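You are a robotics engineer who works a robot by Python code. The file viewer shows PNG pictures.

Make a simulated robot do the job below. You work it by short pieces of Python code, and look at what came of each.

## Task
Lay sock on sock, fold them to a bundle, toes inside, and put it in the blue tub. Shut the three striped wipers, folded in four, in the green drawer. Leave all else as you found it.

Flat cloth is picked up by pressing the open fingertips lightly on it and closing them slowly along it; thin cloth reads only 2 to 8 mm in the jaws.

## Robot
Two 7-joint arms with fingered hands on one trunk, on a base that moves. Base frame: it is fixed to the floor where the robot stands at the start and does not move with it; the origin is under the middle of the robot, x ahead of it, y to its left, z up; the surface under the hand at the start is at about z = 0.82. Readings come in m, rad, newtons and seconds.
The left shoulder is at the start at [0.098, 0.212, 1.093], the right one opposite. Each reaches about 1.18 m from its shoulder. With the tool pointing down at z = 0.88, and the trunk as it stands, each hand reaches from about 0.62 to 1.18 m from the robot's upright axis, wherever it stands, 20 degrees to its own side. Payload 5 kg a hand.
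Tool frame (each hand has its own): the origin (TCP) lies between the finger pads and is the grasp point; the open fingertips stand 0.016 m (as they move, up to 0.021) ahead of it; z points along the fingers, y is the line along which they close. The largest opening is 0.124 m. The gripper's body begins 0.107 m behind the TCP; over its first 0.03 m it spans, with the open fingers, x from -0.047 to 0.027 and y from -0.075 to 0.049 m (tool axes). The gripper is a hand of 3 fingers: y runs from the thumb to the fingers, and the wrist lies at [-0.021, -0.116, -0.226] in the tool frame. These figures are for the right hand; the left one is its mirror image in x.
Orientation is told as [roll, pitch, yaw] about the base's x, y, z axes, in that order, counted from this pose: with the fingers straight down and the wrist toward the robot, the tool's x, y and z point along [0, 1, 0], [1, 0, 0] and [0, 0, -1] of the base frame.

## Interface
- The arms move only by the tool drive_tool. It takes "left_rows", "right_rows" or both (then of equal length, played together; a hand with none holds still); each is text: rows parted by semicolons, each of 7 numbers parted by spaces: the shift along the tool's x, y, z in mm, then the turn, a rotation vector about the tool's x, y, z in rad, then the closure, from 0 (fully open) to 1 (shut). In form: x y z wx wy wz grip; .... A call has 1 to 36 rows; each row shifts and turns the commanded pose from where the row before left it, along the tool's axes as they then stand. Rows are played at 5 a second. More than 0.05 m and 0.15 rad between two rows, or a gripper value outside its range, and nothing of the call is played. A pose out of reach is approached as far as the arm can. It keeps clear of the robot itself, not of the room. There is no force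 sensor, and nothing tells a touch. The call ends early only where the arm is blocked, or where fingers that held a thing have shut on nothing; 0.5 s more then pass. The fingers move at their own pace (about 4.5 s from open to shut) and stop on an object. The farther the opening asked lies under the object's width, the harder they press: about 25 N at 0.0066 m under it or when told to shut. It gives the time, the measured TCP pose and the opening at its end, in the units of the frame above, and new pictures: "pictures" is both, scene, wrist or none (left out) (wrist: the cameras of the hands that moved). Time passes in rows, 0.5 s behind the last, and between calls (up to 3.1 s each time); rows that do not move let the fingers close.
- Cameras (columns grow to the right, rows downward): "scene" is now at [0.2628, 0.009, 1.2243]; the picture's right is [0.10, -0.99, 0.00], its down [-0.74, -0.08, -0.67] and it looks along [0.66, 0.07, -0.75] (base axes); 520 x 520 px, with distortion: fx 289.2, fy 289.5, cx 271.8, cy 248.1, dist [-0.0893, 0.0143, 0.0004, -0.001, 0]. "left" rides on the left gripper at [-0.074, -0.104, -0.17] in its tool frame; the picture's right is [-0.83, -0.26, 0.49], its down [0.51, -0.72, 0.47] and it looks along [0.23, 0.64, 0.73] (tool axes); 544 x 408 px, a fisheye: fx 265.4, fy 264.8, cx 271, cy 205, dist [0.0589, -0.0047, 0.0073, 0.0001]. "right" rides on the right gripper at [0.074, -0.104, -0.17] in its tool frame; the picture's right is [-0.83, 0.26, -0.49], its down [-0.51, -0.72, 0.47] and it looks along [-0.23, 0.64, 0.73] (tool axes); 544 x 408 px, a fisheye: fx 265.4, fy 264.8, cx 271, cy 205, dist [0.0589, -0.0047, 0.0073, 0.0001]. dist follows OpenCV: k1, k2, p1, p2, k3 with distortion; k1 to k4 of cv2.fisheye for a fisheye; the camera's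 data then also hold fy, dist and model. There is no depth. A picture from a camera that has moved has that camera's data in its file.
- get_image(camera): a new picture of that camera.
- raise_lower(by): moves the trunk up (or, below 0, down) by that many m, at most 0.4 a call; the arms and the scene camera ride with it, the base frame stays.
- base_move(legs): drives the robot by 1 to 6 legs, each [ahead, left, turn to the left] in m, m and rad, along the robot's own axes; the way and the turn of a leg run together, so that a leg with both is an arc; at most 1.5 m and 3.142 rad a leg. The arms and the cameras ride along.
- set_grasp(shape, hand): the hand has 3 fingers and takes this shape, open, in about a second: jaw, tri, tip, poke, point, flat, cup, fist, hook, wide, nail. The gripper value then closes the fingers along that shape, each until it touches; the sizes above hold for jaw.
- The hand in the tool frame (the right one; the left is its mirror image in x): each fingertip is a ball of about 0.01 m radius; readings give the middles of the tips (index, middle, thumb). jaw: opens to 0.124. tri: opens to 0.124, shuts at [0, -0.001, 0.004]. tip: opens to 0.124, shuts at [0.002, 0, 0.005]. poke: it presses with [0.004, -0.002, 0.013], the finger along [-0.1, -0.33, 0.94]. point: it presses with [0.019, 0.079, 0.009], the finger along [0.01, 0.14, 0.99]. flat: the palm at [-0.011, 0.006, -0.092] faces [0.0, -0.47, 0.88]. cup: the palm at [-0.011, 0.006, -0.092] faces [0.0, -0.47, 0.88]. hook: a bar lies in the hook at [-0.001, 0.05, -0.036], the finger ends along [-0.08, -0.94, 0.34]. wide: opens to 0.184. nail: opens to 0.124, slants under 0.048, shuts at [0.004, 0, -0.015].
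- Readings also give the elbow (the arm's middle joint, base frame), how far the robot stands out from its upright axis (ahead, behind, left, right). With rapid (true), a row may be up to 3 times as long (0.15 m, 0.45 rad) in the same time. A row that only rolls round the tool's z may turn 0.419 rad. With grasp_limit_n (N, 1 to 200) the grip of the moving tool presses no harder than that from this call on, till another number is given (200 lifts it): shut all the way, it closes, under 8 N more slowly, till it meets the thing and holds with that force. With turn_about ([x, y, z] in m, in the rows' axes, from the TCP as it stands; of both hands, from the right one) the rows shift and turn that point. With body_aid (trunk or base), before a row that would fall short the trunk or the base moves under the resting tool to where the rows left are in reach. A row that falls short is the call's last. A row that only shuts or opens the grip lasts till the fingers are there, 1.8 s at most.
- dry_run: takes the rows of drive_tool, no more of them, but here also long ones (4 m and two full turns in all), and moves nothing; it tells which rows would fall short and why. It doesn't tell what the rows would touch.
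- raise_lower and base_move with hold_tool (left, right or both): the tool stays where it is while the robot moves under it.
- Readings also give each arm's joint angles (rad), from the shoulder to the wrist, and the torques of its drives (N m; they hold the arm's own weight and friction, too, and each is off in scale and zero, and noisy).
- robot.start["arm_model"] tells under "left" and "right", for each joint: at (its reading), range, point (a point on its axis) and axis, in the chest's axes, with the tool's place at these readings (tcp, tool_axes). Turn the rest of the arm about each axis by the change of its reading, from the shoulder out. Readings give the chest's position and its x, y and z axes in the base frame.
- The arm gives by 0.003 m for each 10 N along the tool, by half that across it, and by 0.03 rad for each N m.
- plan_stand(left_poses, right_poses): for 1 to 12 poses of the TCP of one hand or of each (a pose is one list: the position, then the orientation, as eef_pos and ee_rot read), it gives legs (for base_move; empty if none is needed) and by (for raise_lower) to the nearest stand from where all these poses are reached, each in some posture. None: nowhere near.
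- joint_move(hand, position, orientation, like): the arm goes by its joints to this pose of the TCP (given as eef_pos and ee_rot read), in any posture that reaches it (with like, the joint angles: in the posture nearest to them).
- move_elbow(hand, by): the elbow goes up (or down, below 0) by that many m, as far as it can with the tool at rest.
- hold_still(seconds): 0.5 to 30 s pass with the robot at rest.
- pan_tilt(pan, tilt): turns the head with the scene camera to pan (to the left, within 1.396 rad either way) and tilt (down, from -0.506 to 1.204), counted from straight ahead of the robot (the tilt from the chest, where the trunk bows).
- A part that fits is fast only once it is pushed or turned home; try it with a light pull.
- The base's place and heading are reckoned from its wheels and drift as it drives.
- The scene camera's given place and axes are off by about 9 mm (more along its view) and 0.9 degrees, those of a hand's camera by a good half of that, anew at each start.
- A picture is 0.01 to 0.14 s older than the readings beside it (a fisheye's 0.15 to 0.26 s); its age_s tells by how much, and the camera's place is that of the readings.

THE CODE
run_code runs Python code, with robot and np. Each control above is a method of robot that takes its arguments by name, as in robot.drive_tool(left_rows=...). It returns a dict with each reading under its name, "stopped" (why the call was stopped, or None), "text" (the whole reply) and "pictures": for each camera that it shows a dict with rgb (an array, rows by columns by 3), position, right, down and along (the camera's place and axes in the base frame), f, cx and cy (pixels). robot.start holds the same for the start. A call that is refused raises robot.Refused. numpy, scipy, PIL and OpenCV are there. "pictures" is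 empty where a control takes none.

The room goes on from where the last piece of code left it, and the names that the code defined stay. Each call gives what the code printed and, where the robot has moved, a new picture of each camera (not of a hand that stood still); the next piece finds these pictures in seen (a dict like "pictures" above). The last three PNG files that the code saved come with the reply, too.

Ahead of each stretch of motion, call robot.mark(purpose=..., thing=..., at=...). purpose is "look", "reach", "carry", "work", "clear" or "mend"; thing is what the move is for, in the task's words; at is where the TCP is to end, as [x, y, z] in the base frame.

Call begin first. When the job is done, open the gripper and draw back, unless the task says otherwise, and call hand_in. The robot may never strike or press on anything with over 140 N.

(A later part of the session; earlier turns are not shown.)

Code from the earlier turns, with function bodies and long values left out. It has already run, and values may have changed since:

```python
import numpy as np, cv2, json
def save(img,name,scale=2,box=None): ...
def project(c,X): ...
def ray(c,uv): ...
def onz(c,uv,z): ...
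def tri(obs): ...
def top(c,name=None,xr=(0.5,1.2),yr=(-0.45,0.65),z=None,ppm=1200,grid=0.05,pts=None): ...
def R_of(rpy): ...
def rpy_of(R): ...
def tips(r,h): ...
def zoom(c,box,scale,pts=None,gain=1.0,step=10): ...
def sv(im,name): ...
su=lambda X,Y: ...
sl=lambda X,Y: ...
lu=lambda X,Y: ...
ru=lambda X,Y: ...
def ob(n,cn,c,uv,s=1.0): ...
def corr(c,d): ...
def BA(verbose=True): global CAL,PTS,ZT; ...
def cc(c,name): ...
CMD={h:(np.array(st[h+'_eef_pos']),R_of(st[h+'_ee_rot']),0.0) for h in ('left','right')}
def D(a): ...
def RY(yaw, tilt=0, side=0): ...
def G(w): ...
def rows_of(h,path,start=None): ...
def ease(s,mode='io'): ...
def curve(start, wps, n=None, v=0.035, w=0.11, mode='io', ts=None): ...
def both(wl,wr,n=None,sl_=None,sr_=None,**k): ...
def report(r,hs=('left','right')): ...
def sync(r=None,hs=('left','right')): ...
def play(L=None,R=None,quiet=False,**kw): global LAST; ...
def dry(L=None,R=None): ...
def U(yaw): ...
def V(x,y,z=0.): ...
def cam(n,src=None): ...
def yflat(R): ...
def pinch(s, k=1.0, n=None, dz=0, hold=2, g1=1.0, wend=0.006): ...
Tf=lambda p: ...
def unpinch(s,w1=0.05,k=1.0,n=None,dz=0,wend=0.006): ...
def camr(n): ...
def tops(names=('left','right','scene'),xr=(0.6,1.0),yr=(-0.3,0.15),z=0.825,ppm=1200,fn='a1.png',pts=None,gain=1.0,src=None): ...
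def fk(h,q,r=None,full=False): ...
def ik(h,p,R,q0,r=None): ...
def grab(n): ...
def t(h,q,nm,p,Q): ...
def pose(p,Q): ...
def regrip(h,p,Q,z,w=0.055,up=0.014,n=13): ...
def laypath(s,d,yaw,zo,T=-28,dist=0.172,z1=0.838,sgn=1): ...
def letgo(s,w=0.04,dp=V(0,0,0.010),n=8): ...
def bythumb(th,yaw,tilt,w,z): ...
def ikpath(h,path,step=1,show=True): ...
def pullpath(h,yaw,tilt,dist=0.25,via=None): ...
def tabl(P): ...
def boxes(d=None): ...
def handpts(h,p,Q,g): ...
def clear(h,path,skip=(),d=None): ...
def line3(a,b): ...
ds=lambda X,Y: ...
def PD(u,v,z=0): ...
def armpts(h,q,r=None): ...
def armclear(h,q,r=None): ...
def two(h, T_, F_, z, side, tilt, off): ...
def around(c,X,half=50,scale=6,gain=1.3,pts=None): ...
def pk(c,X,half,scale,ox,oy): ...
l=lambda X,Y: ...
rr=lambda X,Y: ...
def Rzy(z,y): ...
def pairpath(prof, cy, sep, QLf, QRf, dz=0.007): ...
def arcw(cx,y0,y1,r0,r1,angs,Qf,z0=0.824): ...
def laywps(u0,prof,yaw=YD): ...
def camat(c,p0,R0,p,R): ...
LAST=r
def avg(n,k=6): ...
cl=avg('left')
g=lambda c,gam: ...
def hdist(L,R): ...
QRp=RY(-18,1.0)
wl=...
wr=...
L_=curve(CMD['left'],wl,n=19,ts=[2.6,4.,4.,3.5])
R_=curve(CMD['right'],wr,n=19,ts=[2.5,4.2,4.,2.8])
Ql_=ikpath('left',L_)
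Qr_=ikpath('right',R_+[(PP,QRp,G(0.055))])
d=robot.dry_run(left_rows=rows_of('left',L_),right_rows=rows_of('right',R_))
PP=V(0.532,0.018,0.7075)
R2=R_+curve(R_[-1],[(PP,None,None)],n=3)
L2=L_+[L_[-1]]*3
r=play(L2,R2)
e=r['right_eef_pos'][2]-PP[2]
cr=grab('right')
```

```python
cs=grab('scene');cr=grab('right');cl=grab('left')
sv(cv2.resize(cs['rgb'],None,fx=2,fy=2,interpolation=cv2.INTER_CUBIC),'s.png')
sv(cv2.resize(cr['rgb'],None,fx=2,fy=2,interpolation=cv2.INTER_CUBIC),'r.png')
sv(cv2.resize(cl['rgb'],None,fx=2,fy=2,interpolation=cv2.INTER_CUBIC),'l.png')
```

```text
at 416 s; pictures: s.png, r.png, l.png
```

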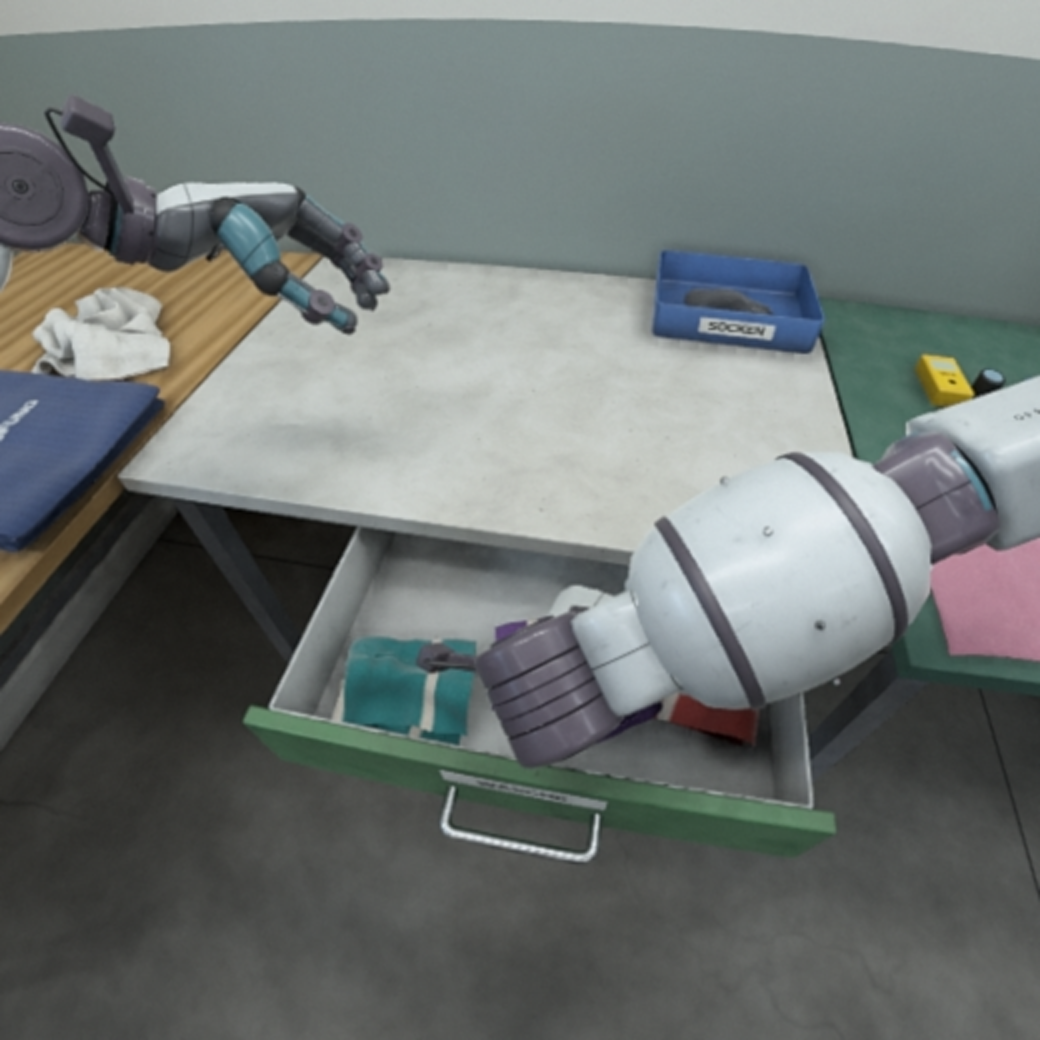

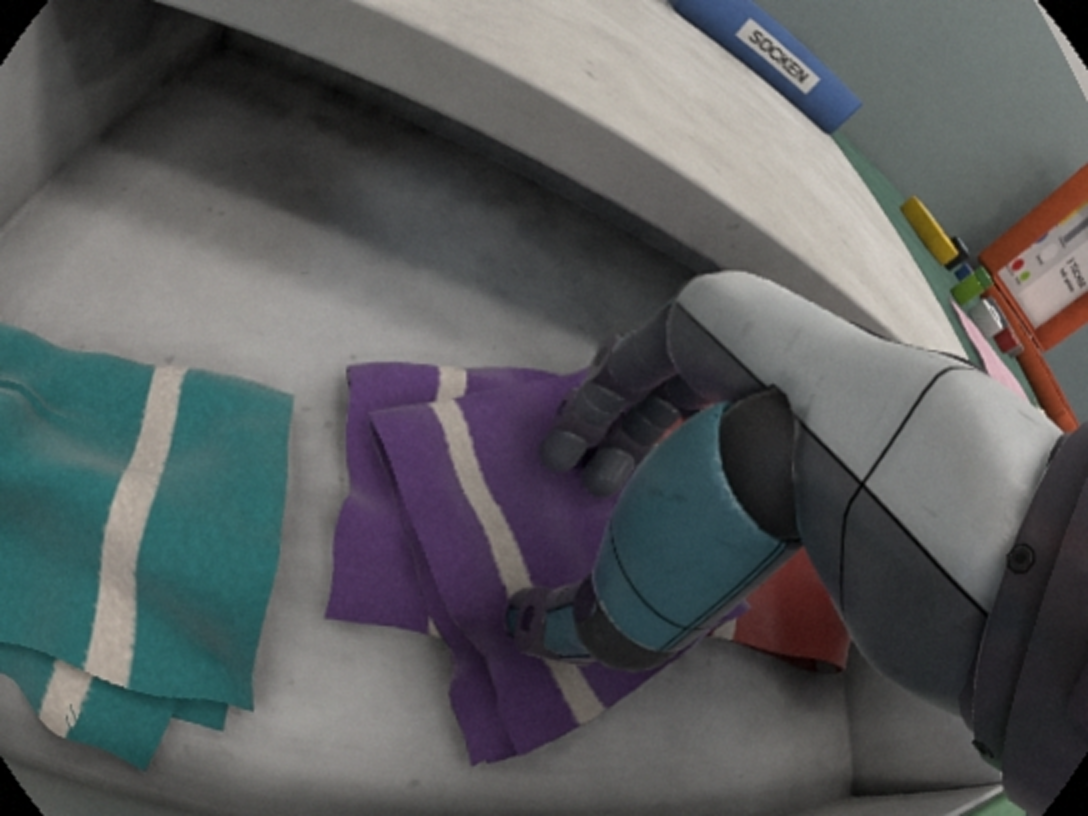

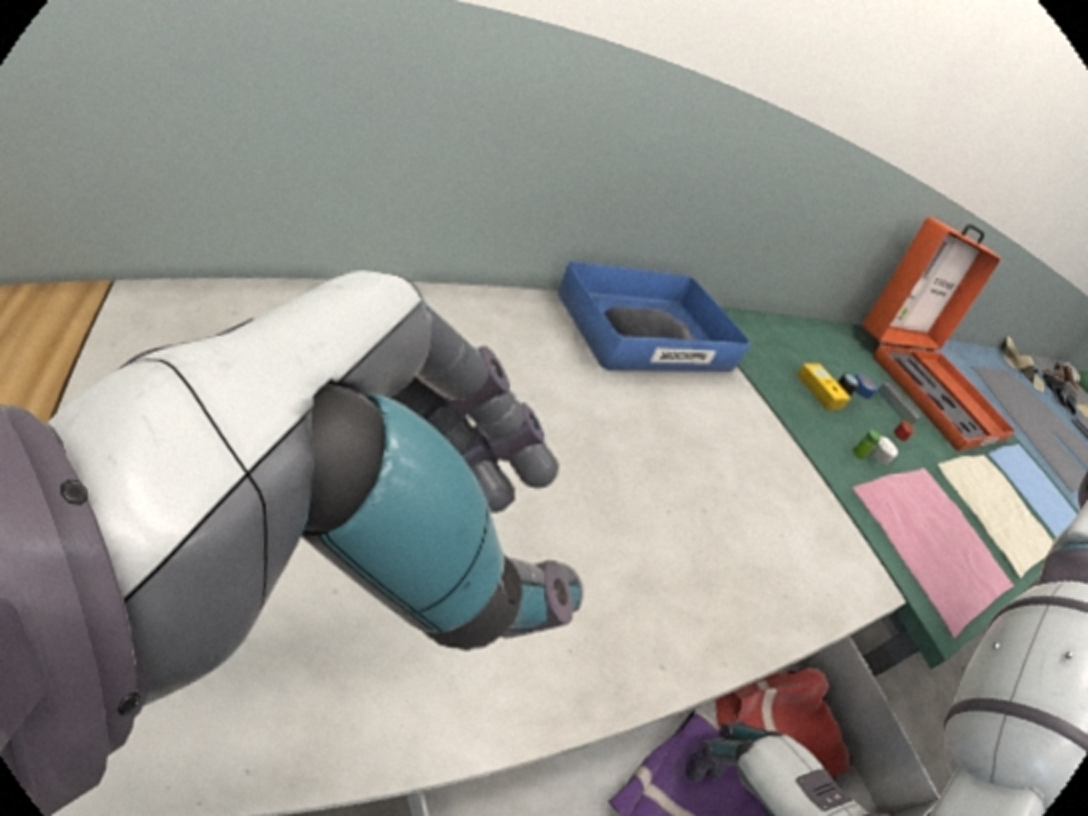

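```python
robot.mark(purpose='mend',thing='purple striped wiper',at=[0.532,0.018,0.7065])
R=pinch(CMD['right'],k=0,n=14,dz=-0.0012)
s=R[-1]
print(clear('right',R))
r=play(R=R,pictures='wrist')
sv(cv2.resize(camr('right')['rgb'],None,fx=2,fy=2,interpolation=cv2.INTER_CUBIC),'r.png')
```

```text
{'front': (0.052, 0, 7), 'handle': (0.081, 0, 7), 'table': (0.026, 0, 4), 'sideL': (0.166, 0, 11), 'sideR': (0.181, 0, 4)}
r t=419.9 [0.5315 0.0195 0.7106] err mm [-0.5  1.5  4.3] rot 0.008 w 0.0084 tipz [0.7072 0.7076 0.7095] tq [28.95, -1.02, 10.6, 8.05]
at 420 s; pictures: scene, right, r.png
```

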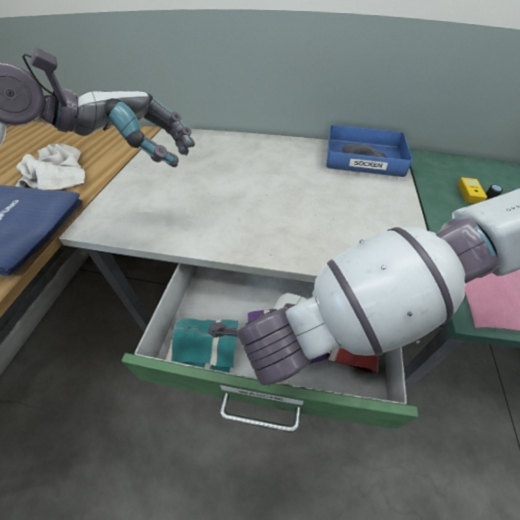

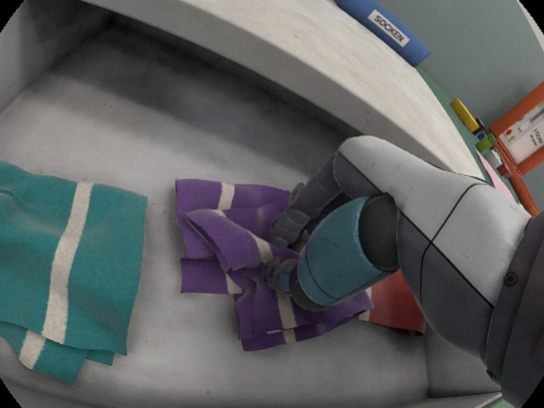

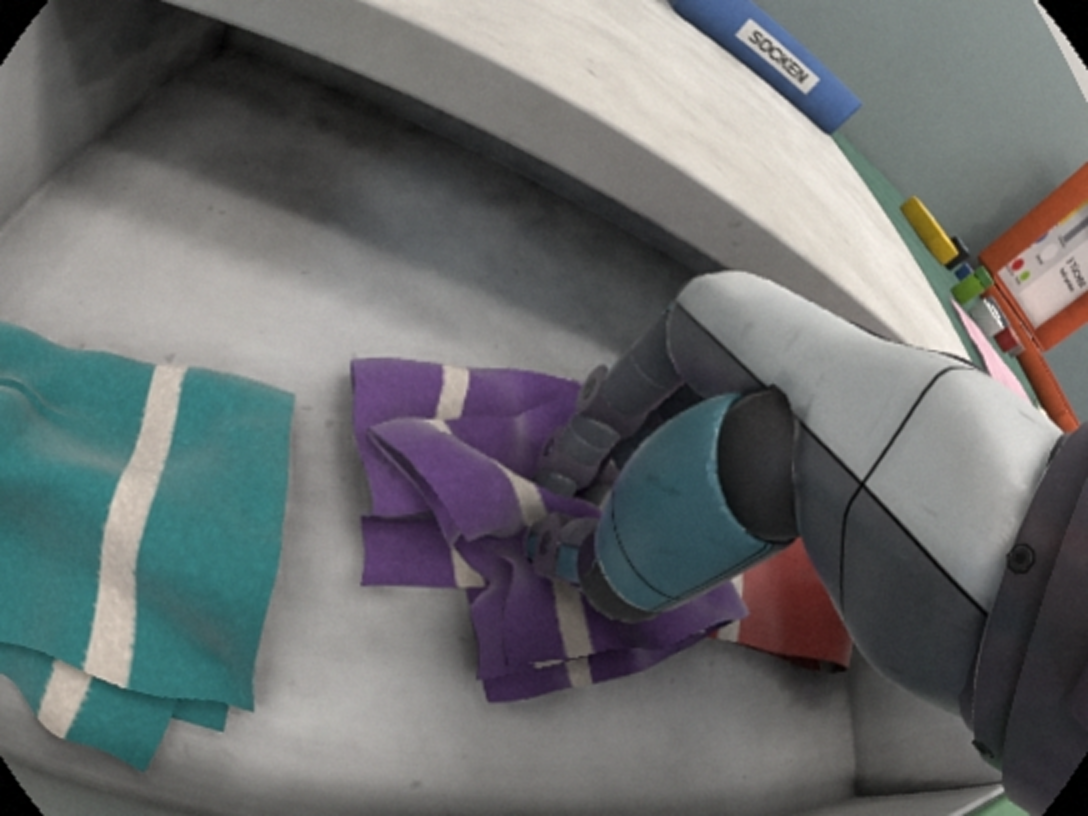

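```python
wp=[(V(0.535,0.016,0.79),RY(-16,-4),1.0),(V(0.565,0.012,0.90),RY(-12,-12),1.0),(V(0.66,0.005,1.00),RY(-6,-8),1.0),(V(0.76,0.0,1.09),RY(0,0),1.0)]
R=curve(CMD['right'],wp,n=22)
print(clear('right',R)); Qs=ikpath('right',R); dry(R=R)
print(hdist([CMD['left']]*len(R),R))
for p,Q,g in R[::2]: print(p.round(3))
```

```text
{'front': (0.062, 0, 7), 'handle': (0.096, 0, 7), 'table': (0.026, 3, 4), 'sideL': (0.174, 0, 11), 'sideR': (0.184, 0, 4)}
  min [ 2.02  0.36 -2.11  1.86 -2.49  1.36 -1.78] max [ 2.46  0.57 -1.72  2.28 -1.89  1.63 -0.79] err 0.0
every row is in reach
right fingertips at the last pose, as now bent (base frame): [[0.772, 0.007, 1.088], [0.773, -0.016, 1.089], [0.753, 0.0, 1.091]]
(0.194, 12)
[0.532 0.018 0.718]
[0.533 0.017 0.749]
[0.535 0.016 0.788]
[0.542 0.015 0.835]
[0.559 0.013 0.885]
[0.584 0.01  0.929]
[0.625 0.007 0.968]
[0.664 0.005 1.004]
[0.698 0.003 1.036]
[0.727 0.001 1.062]
[0.751 0.    1.082]
at 420 s; pictures: scene
```

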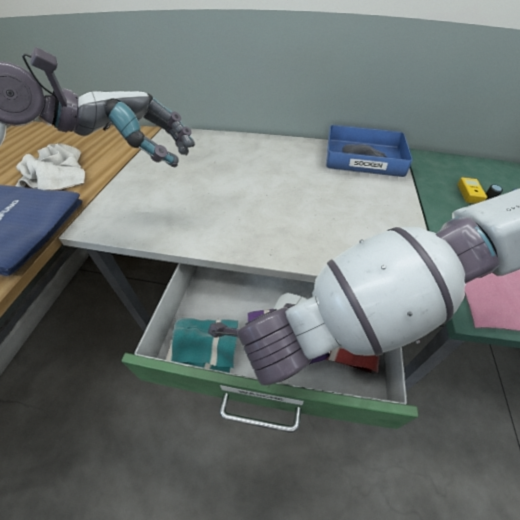

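```python
robot.mark(purpose='mend',thing='purple striped wiper',at=[0.76,0.0,1.09])
r=play(R=R)
cs=grab('scene');cr=grab('right');cl=grab('left')
X=V(0.76,0,1.04)
sv(np.hstack([around(cs,X,70,5),around(cl,X,70,5)]),'a.png')
sv(cv2.resize(cr['rgb'],None,fx=2,fy=2,interpolation=cv2.INTER_CUBIC),'r.png')
```

```text
r t=424.9 [ 0.7605 -0.0008  1.0915] err mm [ 0.5 -0.8  1.5] rot 0.009 w 0.0078 tipz [1.0884 1.0879 1.0905] tq [37.2, -0.78, 16.67, -0.86]
at 425 s; pictures: scene, right, a.png, r.png
```

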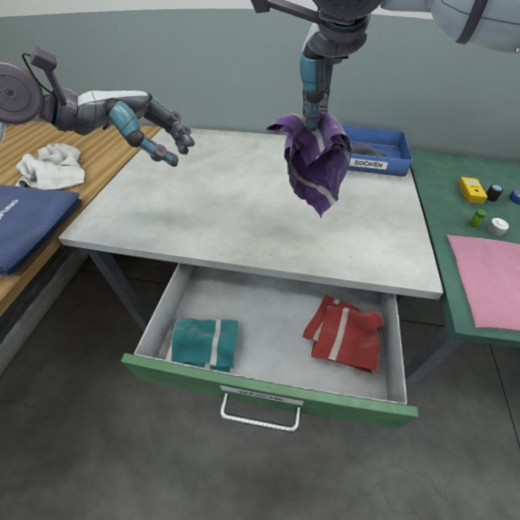

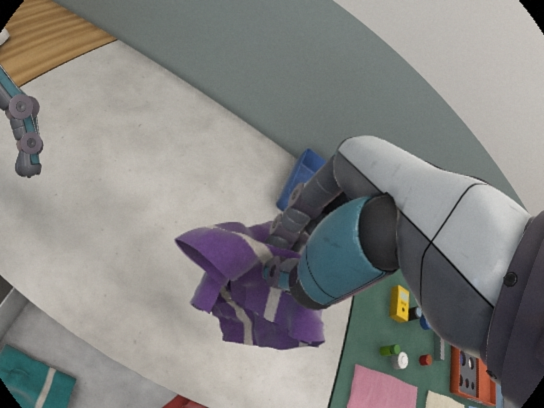

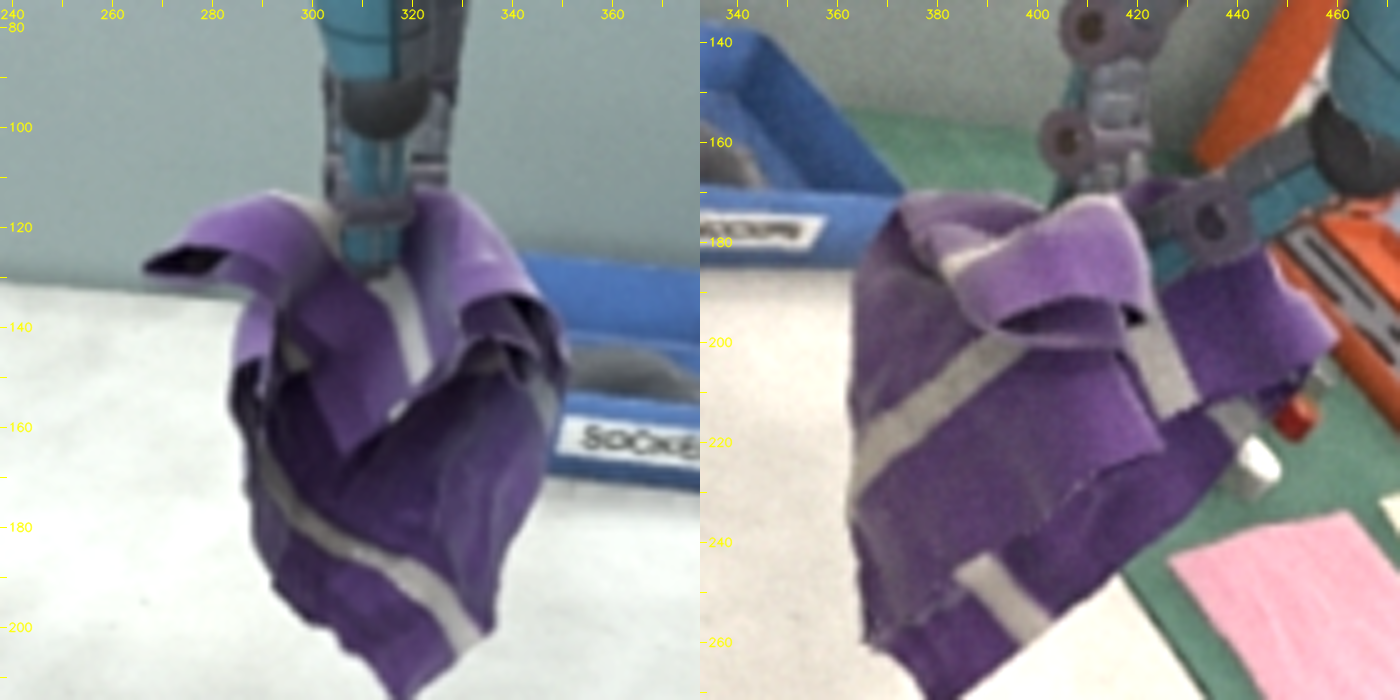

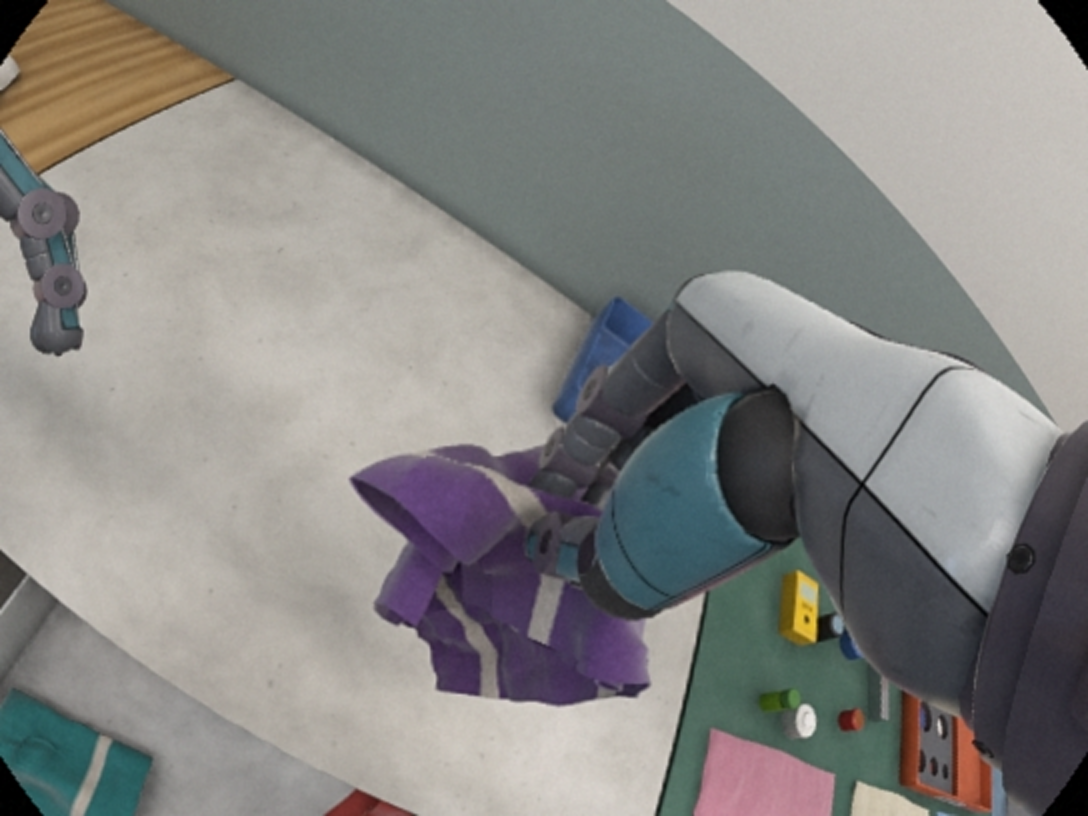

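```python
cs=avg('scene');cr=avg('right');cl=avg('left')
sv(np.hstack([zoom(cs,(255,100,365,230),8,gain=1.6),zoom(cl,(345,160,465,290),8,gain=1.6)]),'a.png')
sv(zoom(cr,(165,210,335,360),8,gain=1.6),'b.png')
print(cs['position'],cl['position'],cr['position'])
```

```text
[0.2508 0.0193 1.3126] [0.6218 0.3321 1.2134] [0.6609 0.0754 1.2631]
at 427 s; pictures: a.png, b.png
```

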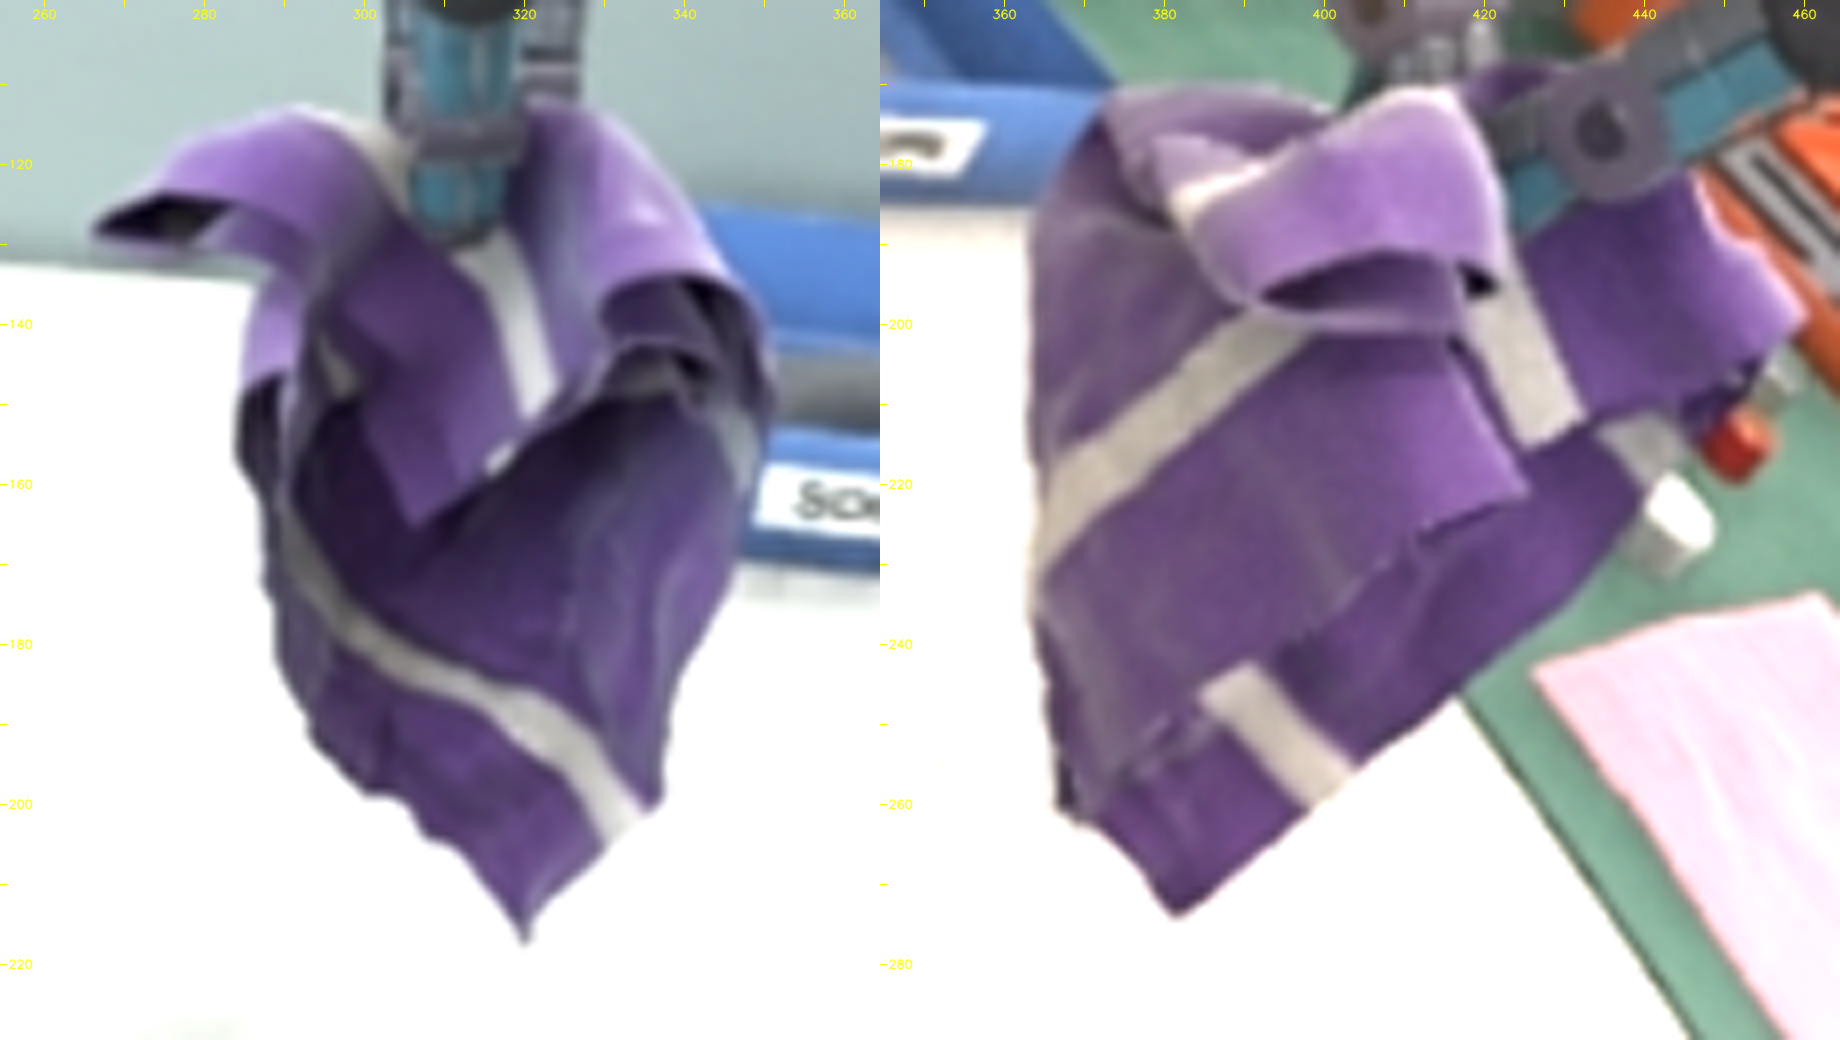

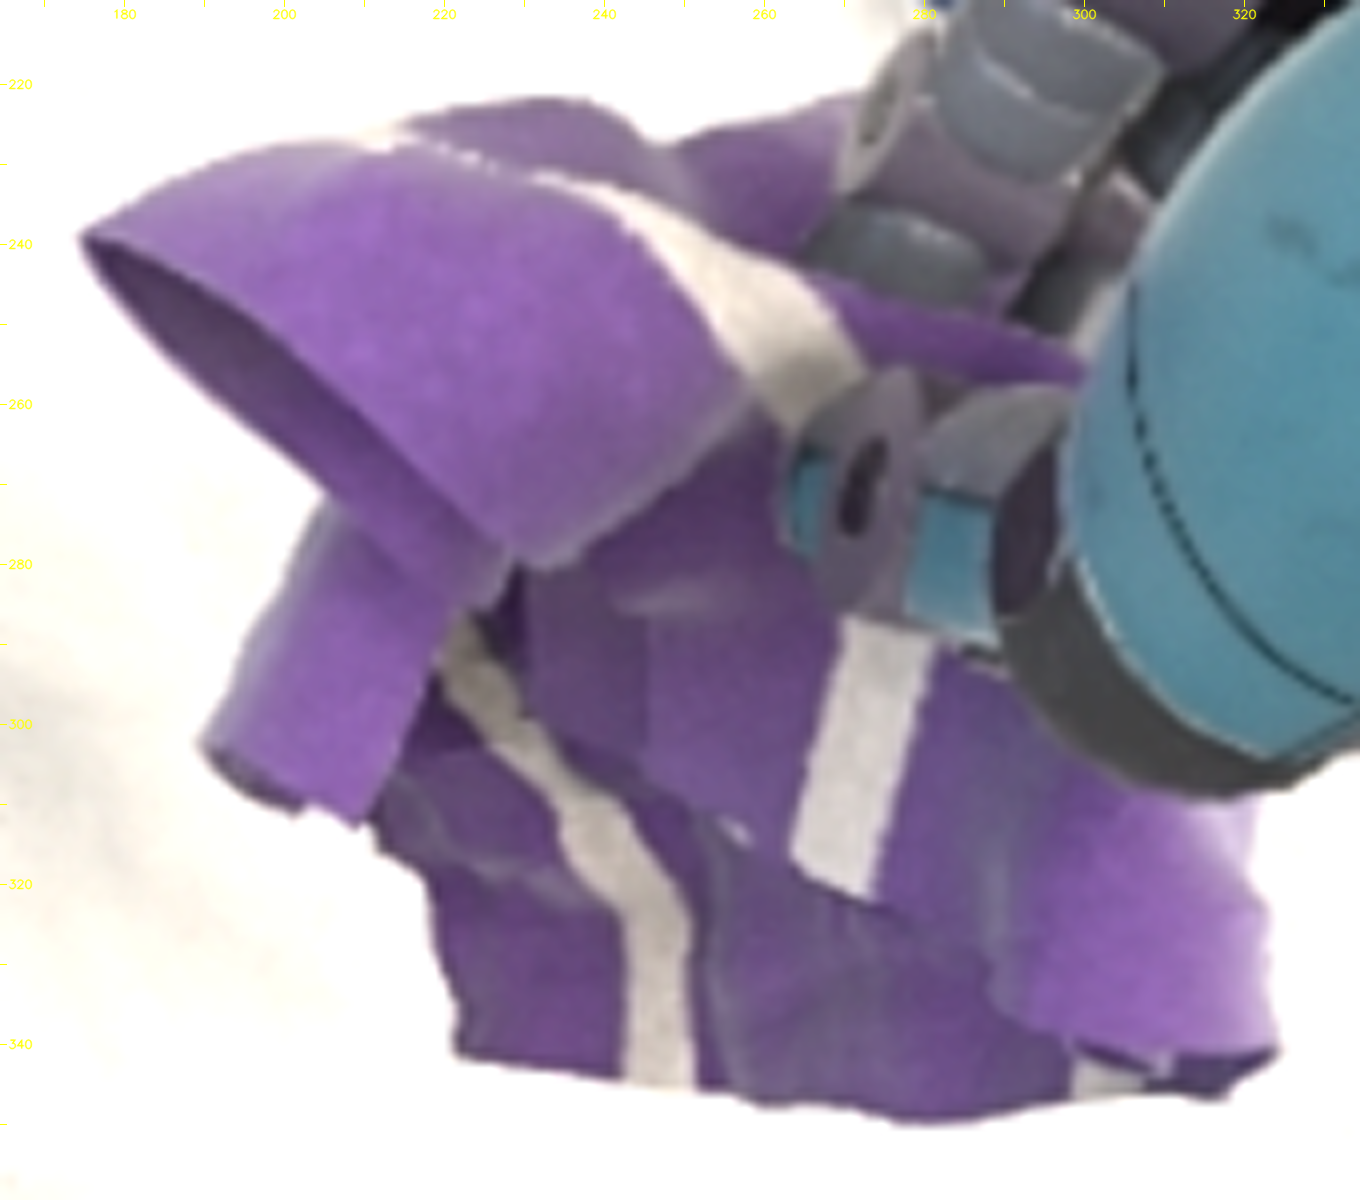

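```python
K,e=tri([(cs,(320,217.5)),(cl,(381.5,274)),(cr,(221,341.3))]);print('corner',K,e)
S1,e=tri([(cs,(332,203)),(cl,(401,258.5)),(cr,(247,345))]);print('stripe end',S1,e)
for a in [[(cs,(320,217.5)),(cl,(381.5,274))],[(cs,(320,217.5)),(cr,(221,341.3))],[(cl,(381.5,274)),(cr,(221,341.3))]]:
    print(tri(a))
# second edge by epipolar search
def edge_match(cA,ptsA,cB,polyB):
    polyB=np.array(polyB,float);out=[]
    dense=np.vstack([np.linspace(a,b,30) for a,b in zip(polyB,polyB[1:])])
    for p in ptsA:
        best=min(((sum(tri([(cA,p),(cB,tuple(q))])[1]),i) for i,q in enumerate(dense)))
        X,e=tri([(cA,p),(cB,tuple(dense[best[1]]))]);out.append(X);print(p,dense[best[1]].round(1),X,e)
    return out
E2=edge_match(cs,[(312,206),(307,203.5),(300,198.5),(293,191)],cl,[(381.5,274),(376,266),(371,262.5),(366.5,260.5),(366,250),(364,238)])
for X in E2: print(project(cr,X))
C_,e=tri([(cl,(425,221)),(cr,(209.5,312.5))]);print('C',C_,e,project(cs,C_))
print('right TCP in scene',project(cs,LAST['right_eef_pos']),'in left',project(cl,LAST['right_eef_pos']))
```

```text
corner [ 0.7185 -0.0383  0.8978] [0.0007, 0.001, 0.0004]
stripe end [ 0.72   -0.0586  0.938 ] [0.0008, 0.0016, 0.0013]
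(array([ 0.7182, -0.0383,  0.898 ]), [0.0008, 0.0008])
(array([ 0.719 , -0.0385,  0.8981]), [0.0003, 0.0003])
(array([ 0.7184, -0.0384,  0.8973]), [0.0006, 0.0006])
(312, 206) [366.4 259.4] [ 0.7518 -0.0211  0.9012] [0.0001, 0.0001]
(307, 203.5) [366.5 260.1] [ 0.7465 -0.0091  0.9112] [0.0001, 0.0001]
(300, 198.5) [366.4 258.7] [0.7424 0.007  0.927 ] [0.0001, 0.0001]
(293, 191) [366.2 254.3] [0.7416 0.023  0.9458] [0.0001, 0.0001]
[[219.1124 314.6511]]
[[212.2646 313.6184]]
[[203.571  309.7329]]
[[195.7891 302.4859]]
C [0.7092 0.0295 1.0622] [0.0004, 0.0004] [[292.11   147.4566]]
right TCP in scene [[311.4647 119.2173]] in left [[424.2127 174.9204]]
at 427 s; pictures: none, as the robot has not moved
```

```python
print([ (np.round(j['range'],2)) for j in robot.start['arm_model']['left']['joints']] if 'joints' in robot.start['arm_model']['left'] else robot.start['arm_model']['left'].keys())
Kg=V(0.7245,-0.035,0.917)
for side in (-70,-80,-90):
  for yaw in (-20,-10):
    Q=RY(yaw,0,side);pre=Kg-Q[:,2]*0.10
    L=curve(CMD['left'],[(pre,Q,G(0.04)),(Kg,Q,G(0.04))],n=16)
    print(side,yaw,clear('left',L)['table']);Qs=ikpath('left',L);print('   ',Qs[-1].round(2),armclear('left',Qs[-1]),hdist(L,[CMD['right']]*len(L)))
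```

```text
dict_keys(['at', 'range', 'point', 'axis', 'slides', 'tcp', 'tool_axes'])
-70 -20 (0.071, 15, 1)
  min [ 1.17  0.6  -0.68  1.68  1.65 -0.98  0.47] max [ 1.25  1.08 -0.5   1.9   1.81 -0.79  0.67] err 0.0
    [ 1.17  0.6  -0.68  1.76  1.65 -0.79  0.57] {'front': (0.144, 2), 'handle': (0.318, 4), 'table': (0.135, 6), 'sideL': (0.155, 4), 'sideR': (0.469, 8)} (0.108, 15)
-70 -10 (0.071, 15, 1)
  min [ 1.12  0.64 -0.7   1.85  1.37 -0.97  0.68] max [ 1.24  1.09 -0.5   1.92  1.66 -0.64  0.87] err 0.0
    [ 1.12  0.64 -0.7   1.87  1.37 -0.64  0.87] {'front': (0.14, 3), 'handle': (0.309, 4), 'table': (0.145, 7), 'sideL': (0.154, 4), 'sideR': (0.455, 8)} (0.109, 15)
-80 -20 (0.057, 15, 10)
  min [ 1.09  0.55 -0.61  1.61  1.68 -0.97  0.36] max [ 1.24  1.08 -0.5   1.9   1.95 -0.76  0.66] err 0.0
    [ 1.09  0.55 -0.61  1.71  1.82 -0.76  0.46] {'front': (0.111, 3), 'handle': (0.291, 4), 'table': (0.102, 6), 'sideL': (0.122, 4), 'sideR': (0.46, 8)} (0.125, 15)
-80 -10 (0.057, 15, 10)
  min [ 1.02  0.61 -0.65  1.79  1.58 -0.96  0.53] max [ 1.23  1.09 -0.5   1.91  1.81 -0.56  0.71] err 0.0
    [ 1.05  0.61 -0.65  1.83  1.58 -0.56  0.71] {'front': (0.111, 3), 'handle': (0.285, 4), 'table': (0.11, 7), 'sideL': (0.124, 4), 'sideR': (0.446, 8)} (0.127, 15)
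-90 -20 (0.017, 10, 10)
  min [ 1.02  0.49 -0.55  1.54  1.69 -0.97  0.27] max [ 1.23  1.08 -0.45  1.9   2.08 -0.77  0.66] err 0.0
    [ 1.02  0.49 -0.55  1.66  1.97 -0.77  0.36] {'front': (0.074, 3), 'handle': (0.26, 4), 'table': (0.067, 7), 'sideL': (0.086, 4), 'sideR': (0.447, 8)} (0.139, 13)
-90 -10 (0.017, 10, 10)
  min [ 0.93  0.54 -0.58  1.72  1.68 -0.95  0.37] max [ 1.22  1.09 -0.43  1.91  1.98 -0.54  0.67] err 0.0
    [ 0.96  0.54 -0.58  1.78  1.82 -0.54  0.51] {'front': (0.073, 3), 'handle': (0.252, 4), 'table': (0.076, 7), 'sideL': (0.086, 4), 'sideR': (0.433, 8)} (0.139, 12)
at 427 s; pictures: none, as the robot has not moved
```

```python
QK=RY(-15,0,-76);pre=Kg-QK[:,2]*0.075
L=curve(CMD['left'],[(pre-QK[:,2]*0.06+V(0,0,0.01),RY(-14,0,-70),G(0.04)),(pre,QK,G(0.04))],n=11)
print(clear('left',L));Qs=ikpath('left',L);print(armclear('left',Qs[-1]));dry(L=L)
robot.mark(purpose='mend',thing='purple striped wiper',at=Kg.tolist())
r=play(L=L)
cs=avg('scene');cr=avg('right');cl=avg('left')
sv(np.hstack([around(cs,K+V(0,0.02,0.03),55,8,gain=1.5,pts=[K,S1]),around(cl,K+V(0,0.02,0.03),55,8,gain=1.5,pts=[K,S1])]),'a.png')
sv(around(cr,K+V(0,0.02,0.03),60,8,gain=1.5,pts=[K,S1]),'b.png')
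```

```text
{'front': (0.261, 10, 10), 'handle': (0.357, 10, 10), 'table': (0.089, 10, 1), 'sideL': (0.138, 10, 10), 'sideR': (0.299, 10, 2)}
  min [ 1.1   0.67 -0.56  1.73  1.67 -0.97  0.52] max [ 1.25  1.07 -0.5   1.9   1.79 -0.76  0.67] err 0.0
{'front': (0.162, 3), 'handle': (0.346, 4), 'table': (0.136, 6), 'sideL': (0.174, 5), 'sideR': (0.531, 8)}
every row is in reach
left fingertips at the last pose, as now bent (base frame): [[0.767, 0.022, 0.942], [0.77, 0.027, 0.919], [0.714, 0.039, 0.934]]
l t=429.3 [0.7433 0.0351 0.935 ] err mm [-0.  -0.2 -0.1] rot 0.003 w 0.0386 tipz [0.941  0.9184 0.9342] tq [35.62, 17.69, 13.63, 9.28]
at 429 s; pictures: scene, left, a.png, b.png
```

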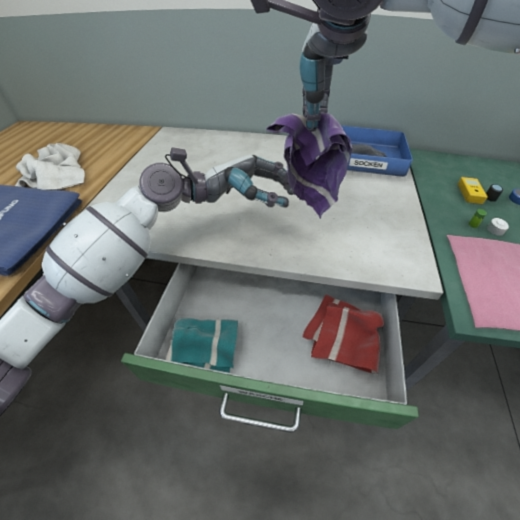

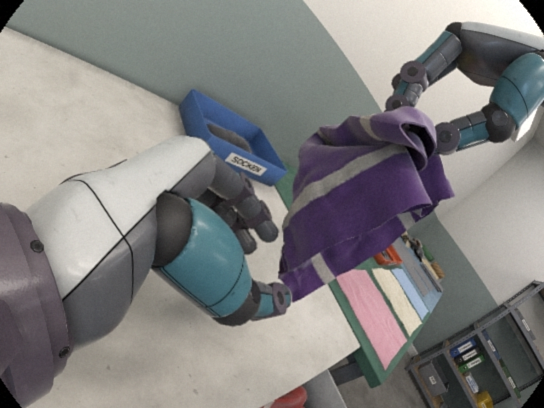

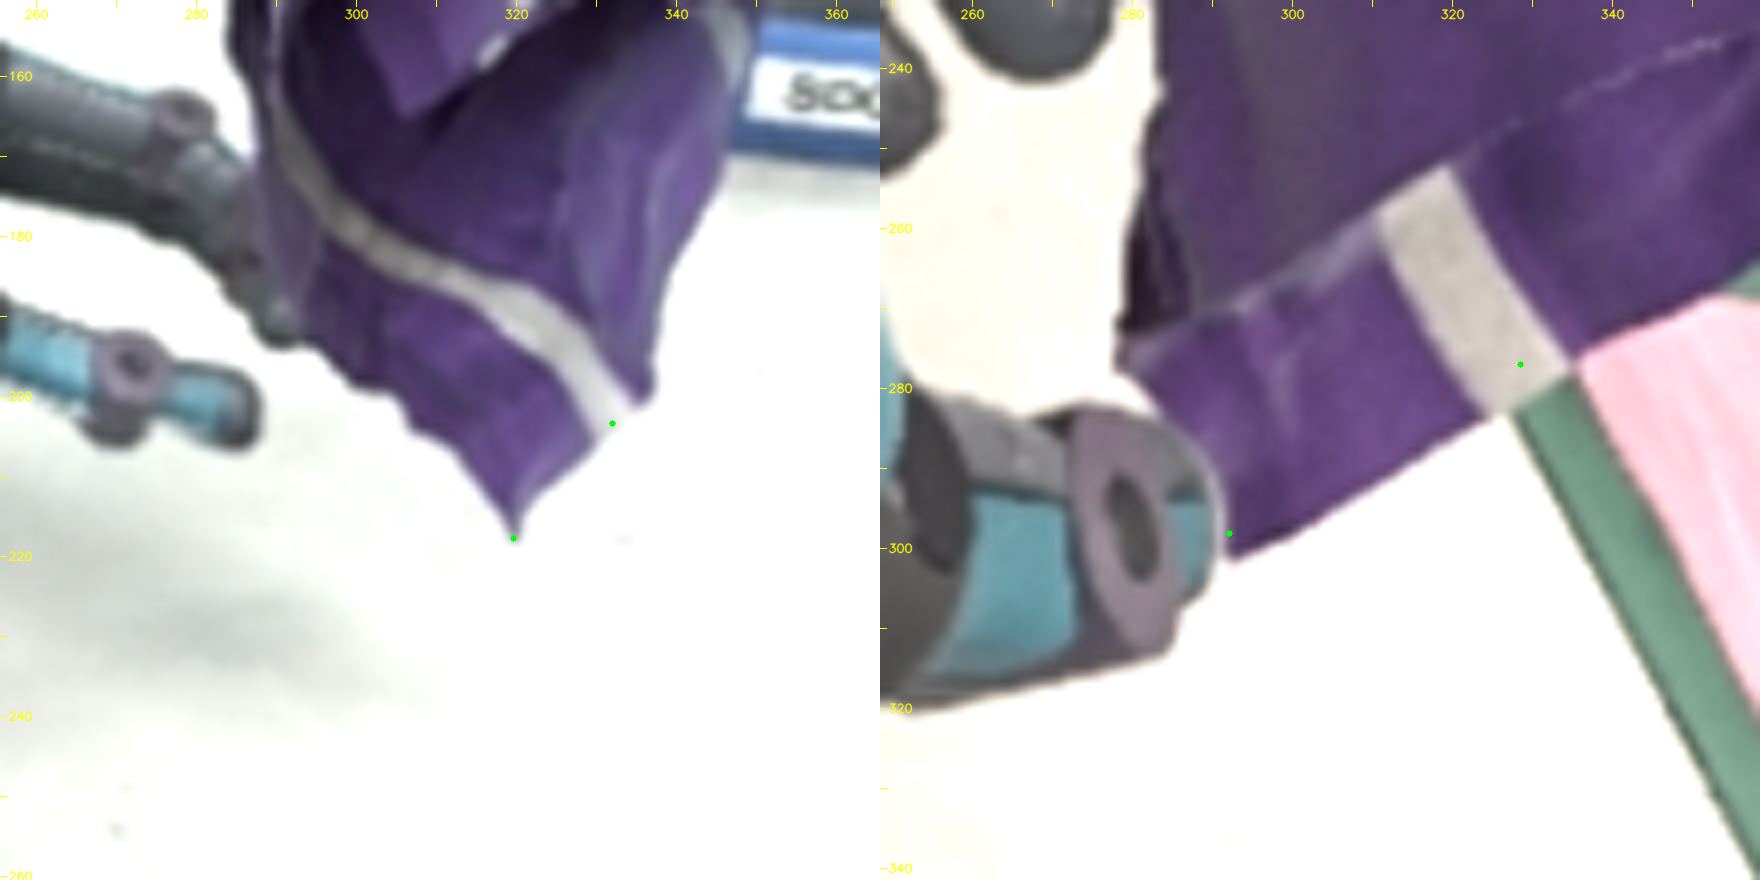

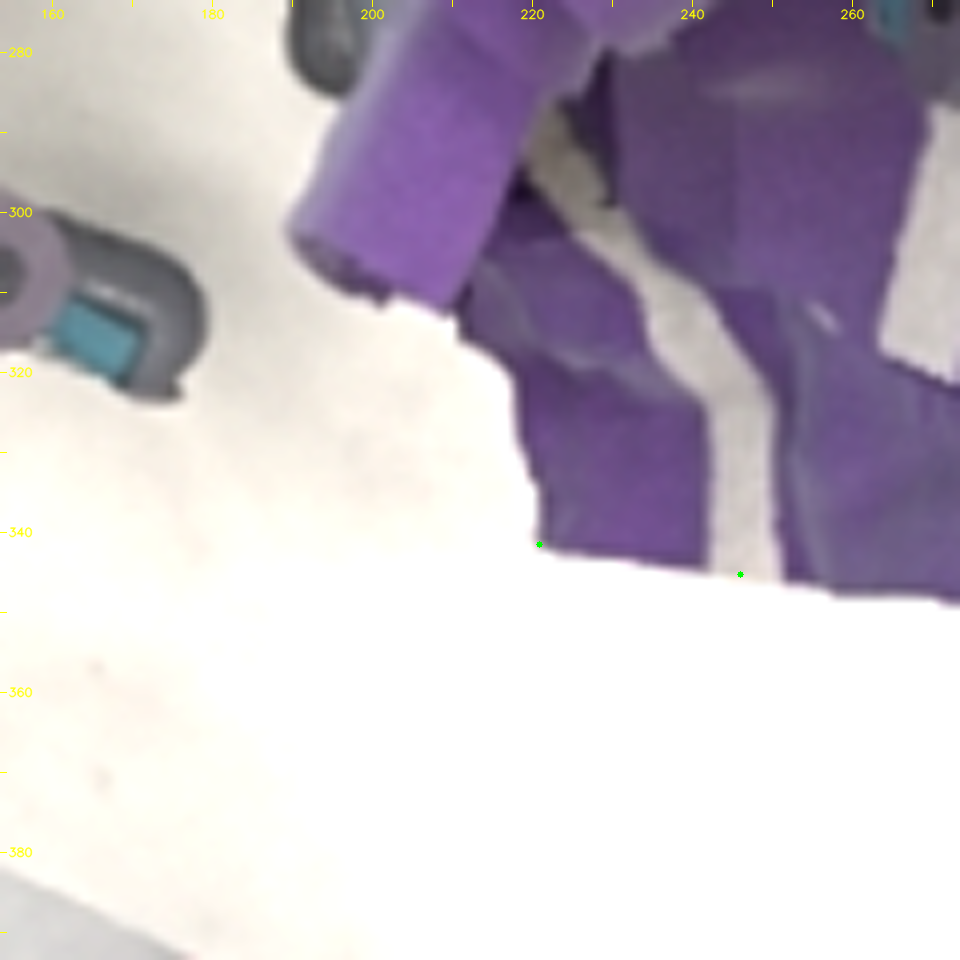

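```python
K2,e=tri([(cs,(319.7,217.8)),(cl,(292.5,301.5)),(cr,(221,341.8))]);print(K2,e)
K3,e=tri([(cl,(292.5,301.5)),(cs,(319.7,217.8))]);print(K3,e)
S2,e=tri([(cs,(332,203)),(cl,(330,280.5))]);print(S2,e)
E2=edge_match(cs,[(312,206),(307,203.5),(300,198.5),(293,191)],cr,[(221,341),(221,335),(218.5,328),(217.5,320),(211,316),(205,310),(200,300)])
pL=np.array(LAST['left_eef_pos']);RL=R_of(LAST['left_ee_rot'])
for X in [K2,K3,S2]+E2: print(((X-pL)@RL).round(4),project(cl,X).round(1))
T=tips(LAST,'left');print('tips in scene',project(cs,T).round(1),'in right',project(cr,T).round(1))
```

```text
[ 0.7171 -0.0381  0.8978] [0.001, 0.0022, 0.0013]
[ 0.716  -0.0375  0.8983] [0.0015, 0.0015]
[ 0.7168 -0.0575  0.9395] [0.0017, 0.0017]
(312, 206) [217.7 321.9] [ 0.7392 -0.0202  0.9117] [0.0, 0.0]
(307, 203.5) [211.9 316.6] [ 0.7416 -0.0091  0.9156] [0.0001, 0.0001]
(300, 198.5) [204.1 308.3] [0.7449 0.0068 0.9252] [0.0001, 0.0001]
(293, 191) [200. 300.] [0.7472 0.021  0.9426] [0.002, 0.002]
[ 0.0173 -0.0061  0.0842] [[292.7 299.5]]
[ 0.0169 -0.0074  0.0838] [[293.2 300.2]]
[-0.0277 -0.0014  0.0923] [[330.7 279.1]]
[0.0094 0.0105 0.0585] [[283.6 276.7]]
[0.0084 0.01   0.0465] [[279.1 273.4]]
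[0.003  0.009  0.0285] [[275.2 266.3]]
[-0.0104  0.0075  0.0104] [[278.6 254.3]]
tips in scene [[294.4 185.3]
 [291.4 193. ]
 [283.6 203.4]] in right [[204.9 284.5]
 [197.2 285.1]
 [171.6 318.2]]
at 429 s; pictures: none, as the robot has not moved
```

```python
p0,Q0,g0=CMD['left'];Kg=p0+Q0@V(-0.004,0.002,0.065)
L=curve(CMD['left'],[(Kg,Q0,G(0.032))],n=6)
L+= [(Kg,Q0,G(0.02)),(Kg,Q0,G(0.01)),(Kg,Q0,1.0),(Kg,Q0,1.0),(Kg,Q0,1.0)]
print(Kg,clear('left',L)['table']);Qs=ikpath('left',L);print(armclear('left',Qs[-1]));dry(L=L)
r=play(L=L)
cs=avg('scene');cr=avg('right');cl=avg('left')
sv(np.hstack([around(cs,Kg,55,8,gain=1.5),around(cl,Kg,55,8,gain=1.5)]),'a.png')
sv(around(cr,Kg,60,8,gain=1.5),'b.png')
```

```text
[ 0.7287 -0.0271  0.9233] (0.078, 10, 1)
  min [ 1.09  0.61 -0.64  1.75  1.66 -0.76  0.53] max [ 1.1   0.66 -0.57  1.78  1.77 -0.69  0.62] err 0.0
{'front': (0.129, 3), 'handle': (0.306, 4), 'table': (0.126, 7), 'sideL': (0.142, 4), 'sideR': (0.467, 8)}
every row is in reach
left fingertips at the last pose, as now bent (base frame): [[0.754, -0.041, 0.93], [0.756, -0.035, 0.907], [0.698, -0.022, 0.923]]
l t=434.0 [ 0.7288 -0.0272  0.9235] err mm [ 0.1 -0.1  0.2] rot 0.004 w 0.0046 tipz [0.9315 0.9073 0.9242] tq [35.99, 13.58, 13.83, 7.84]
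at 434 s; pictures: scene, left, a.png, b.png
```

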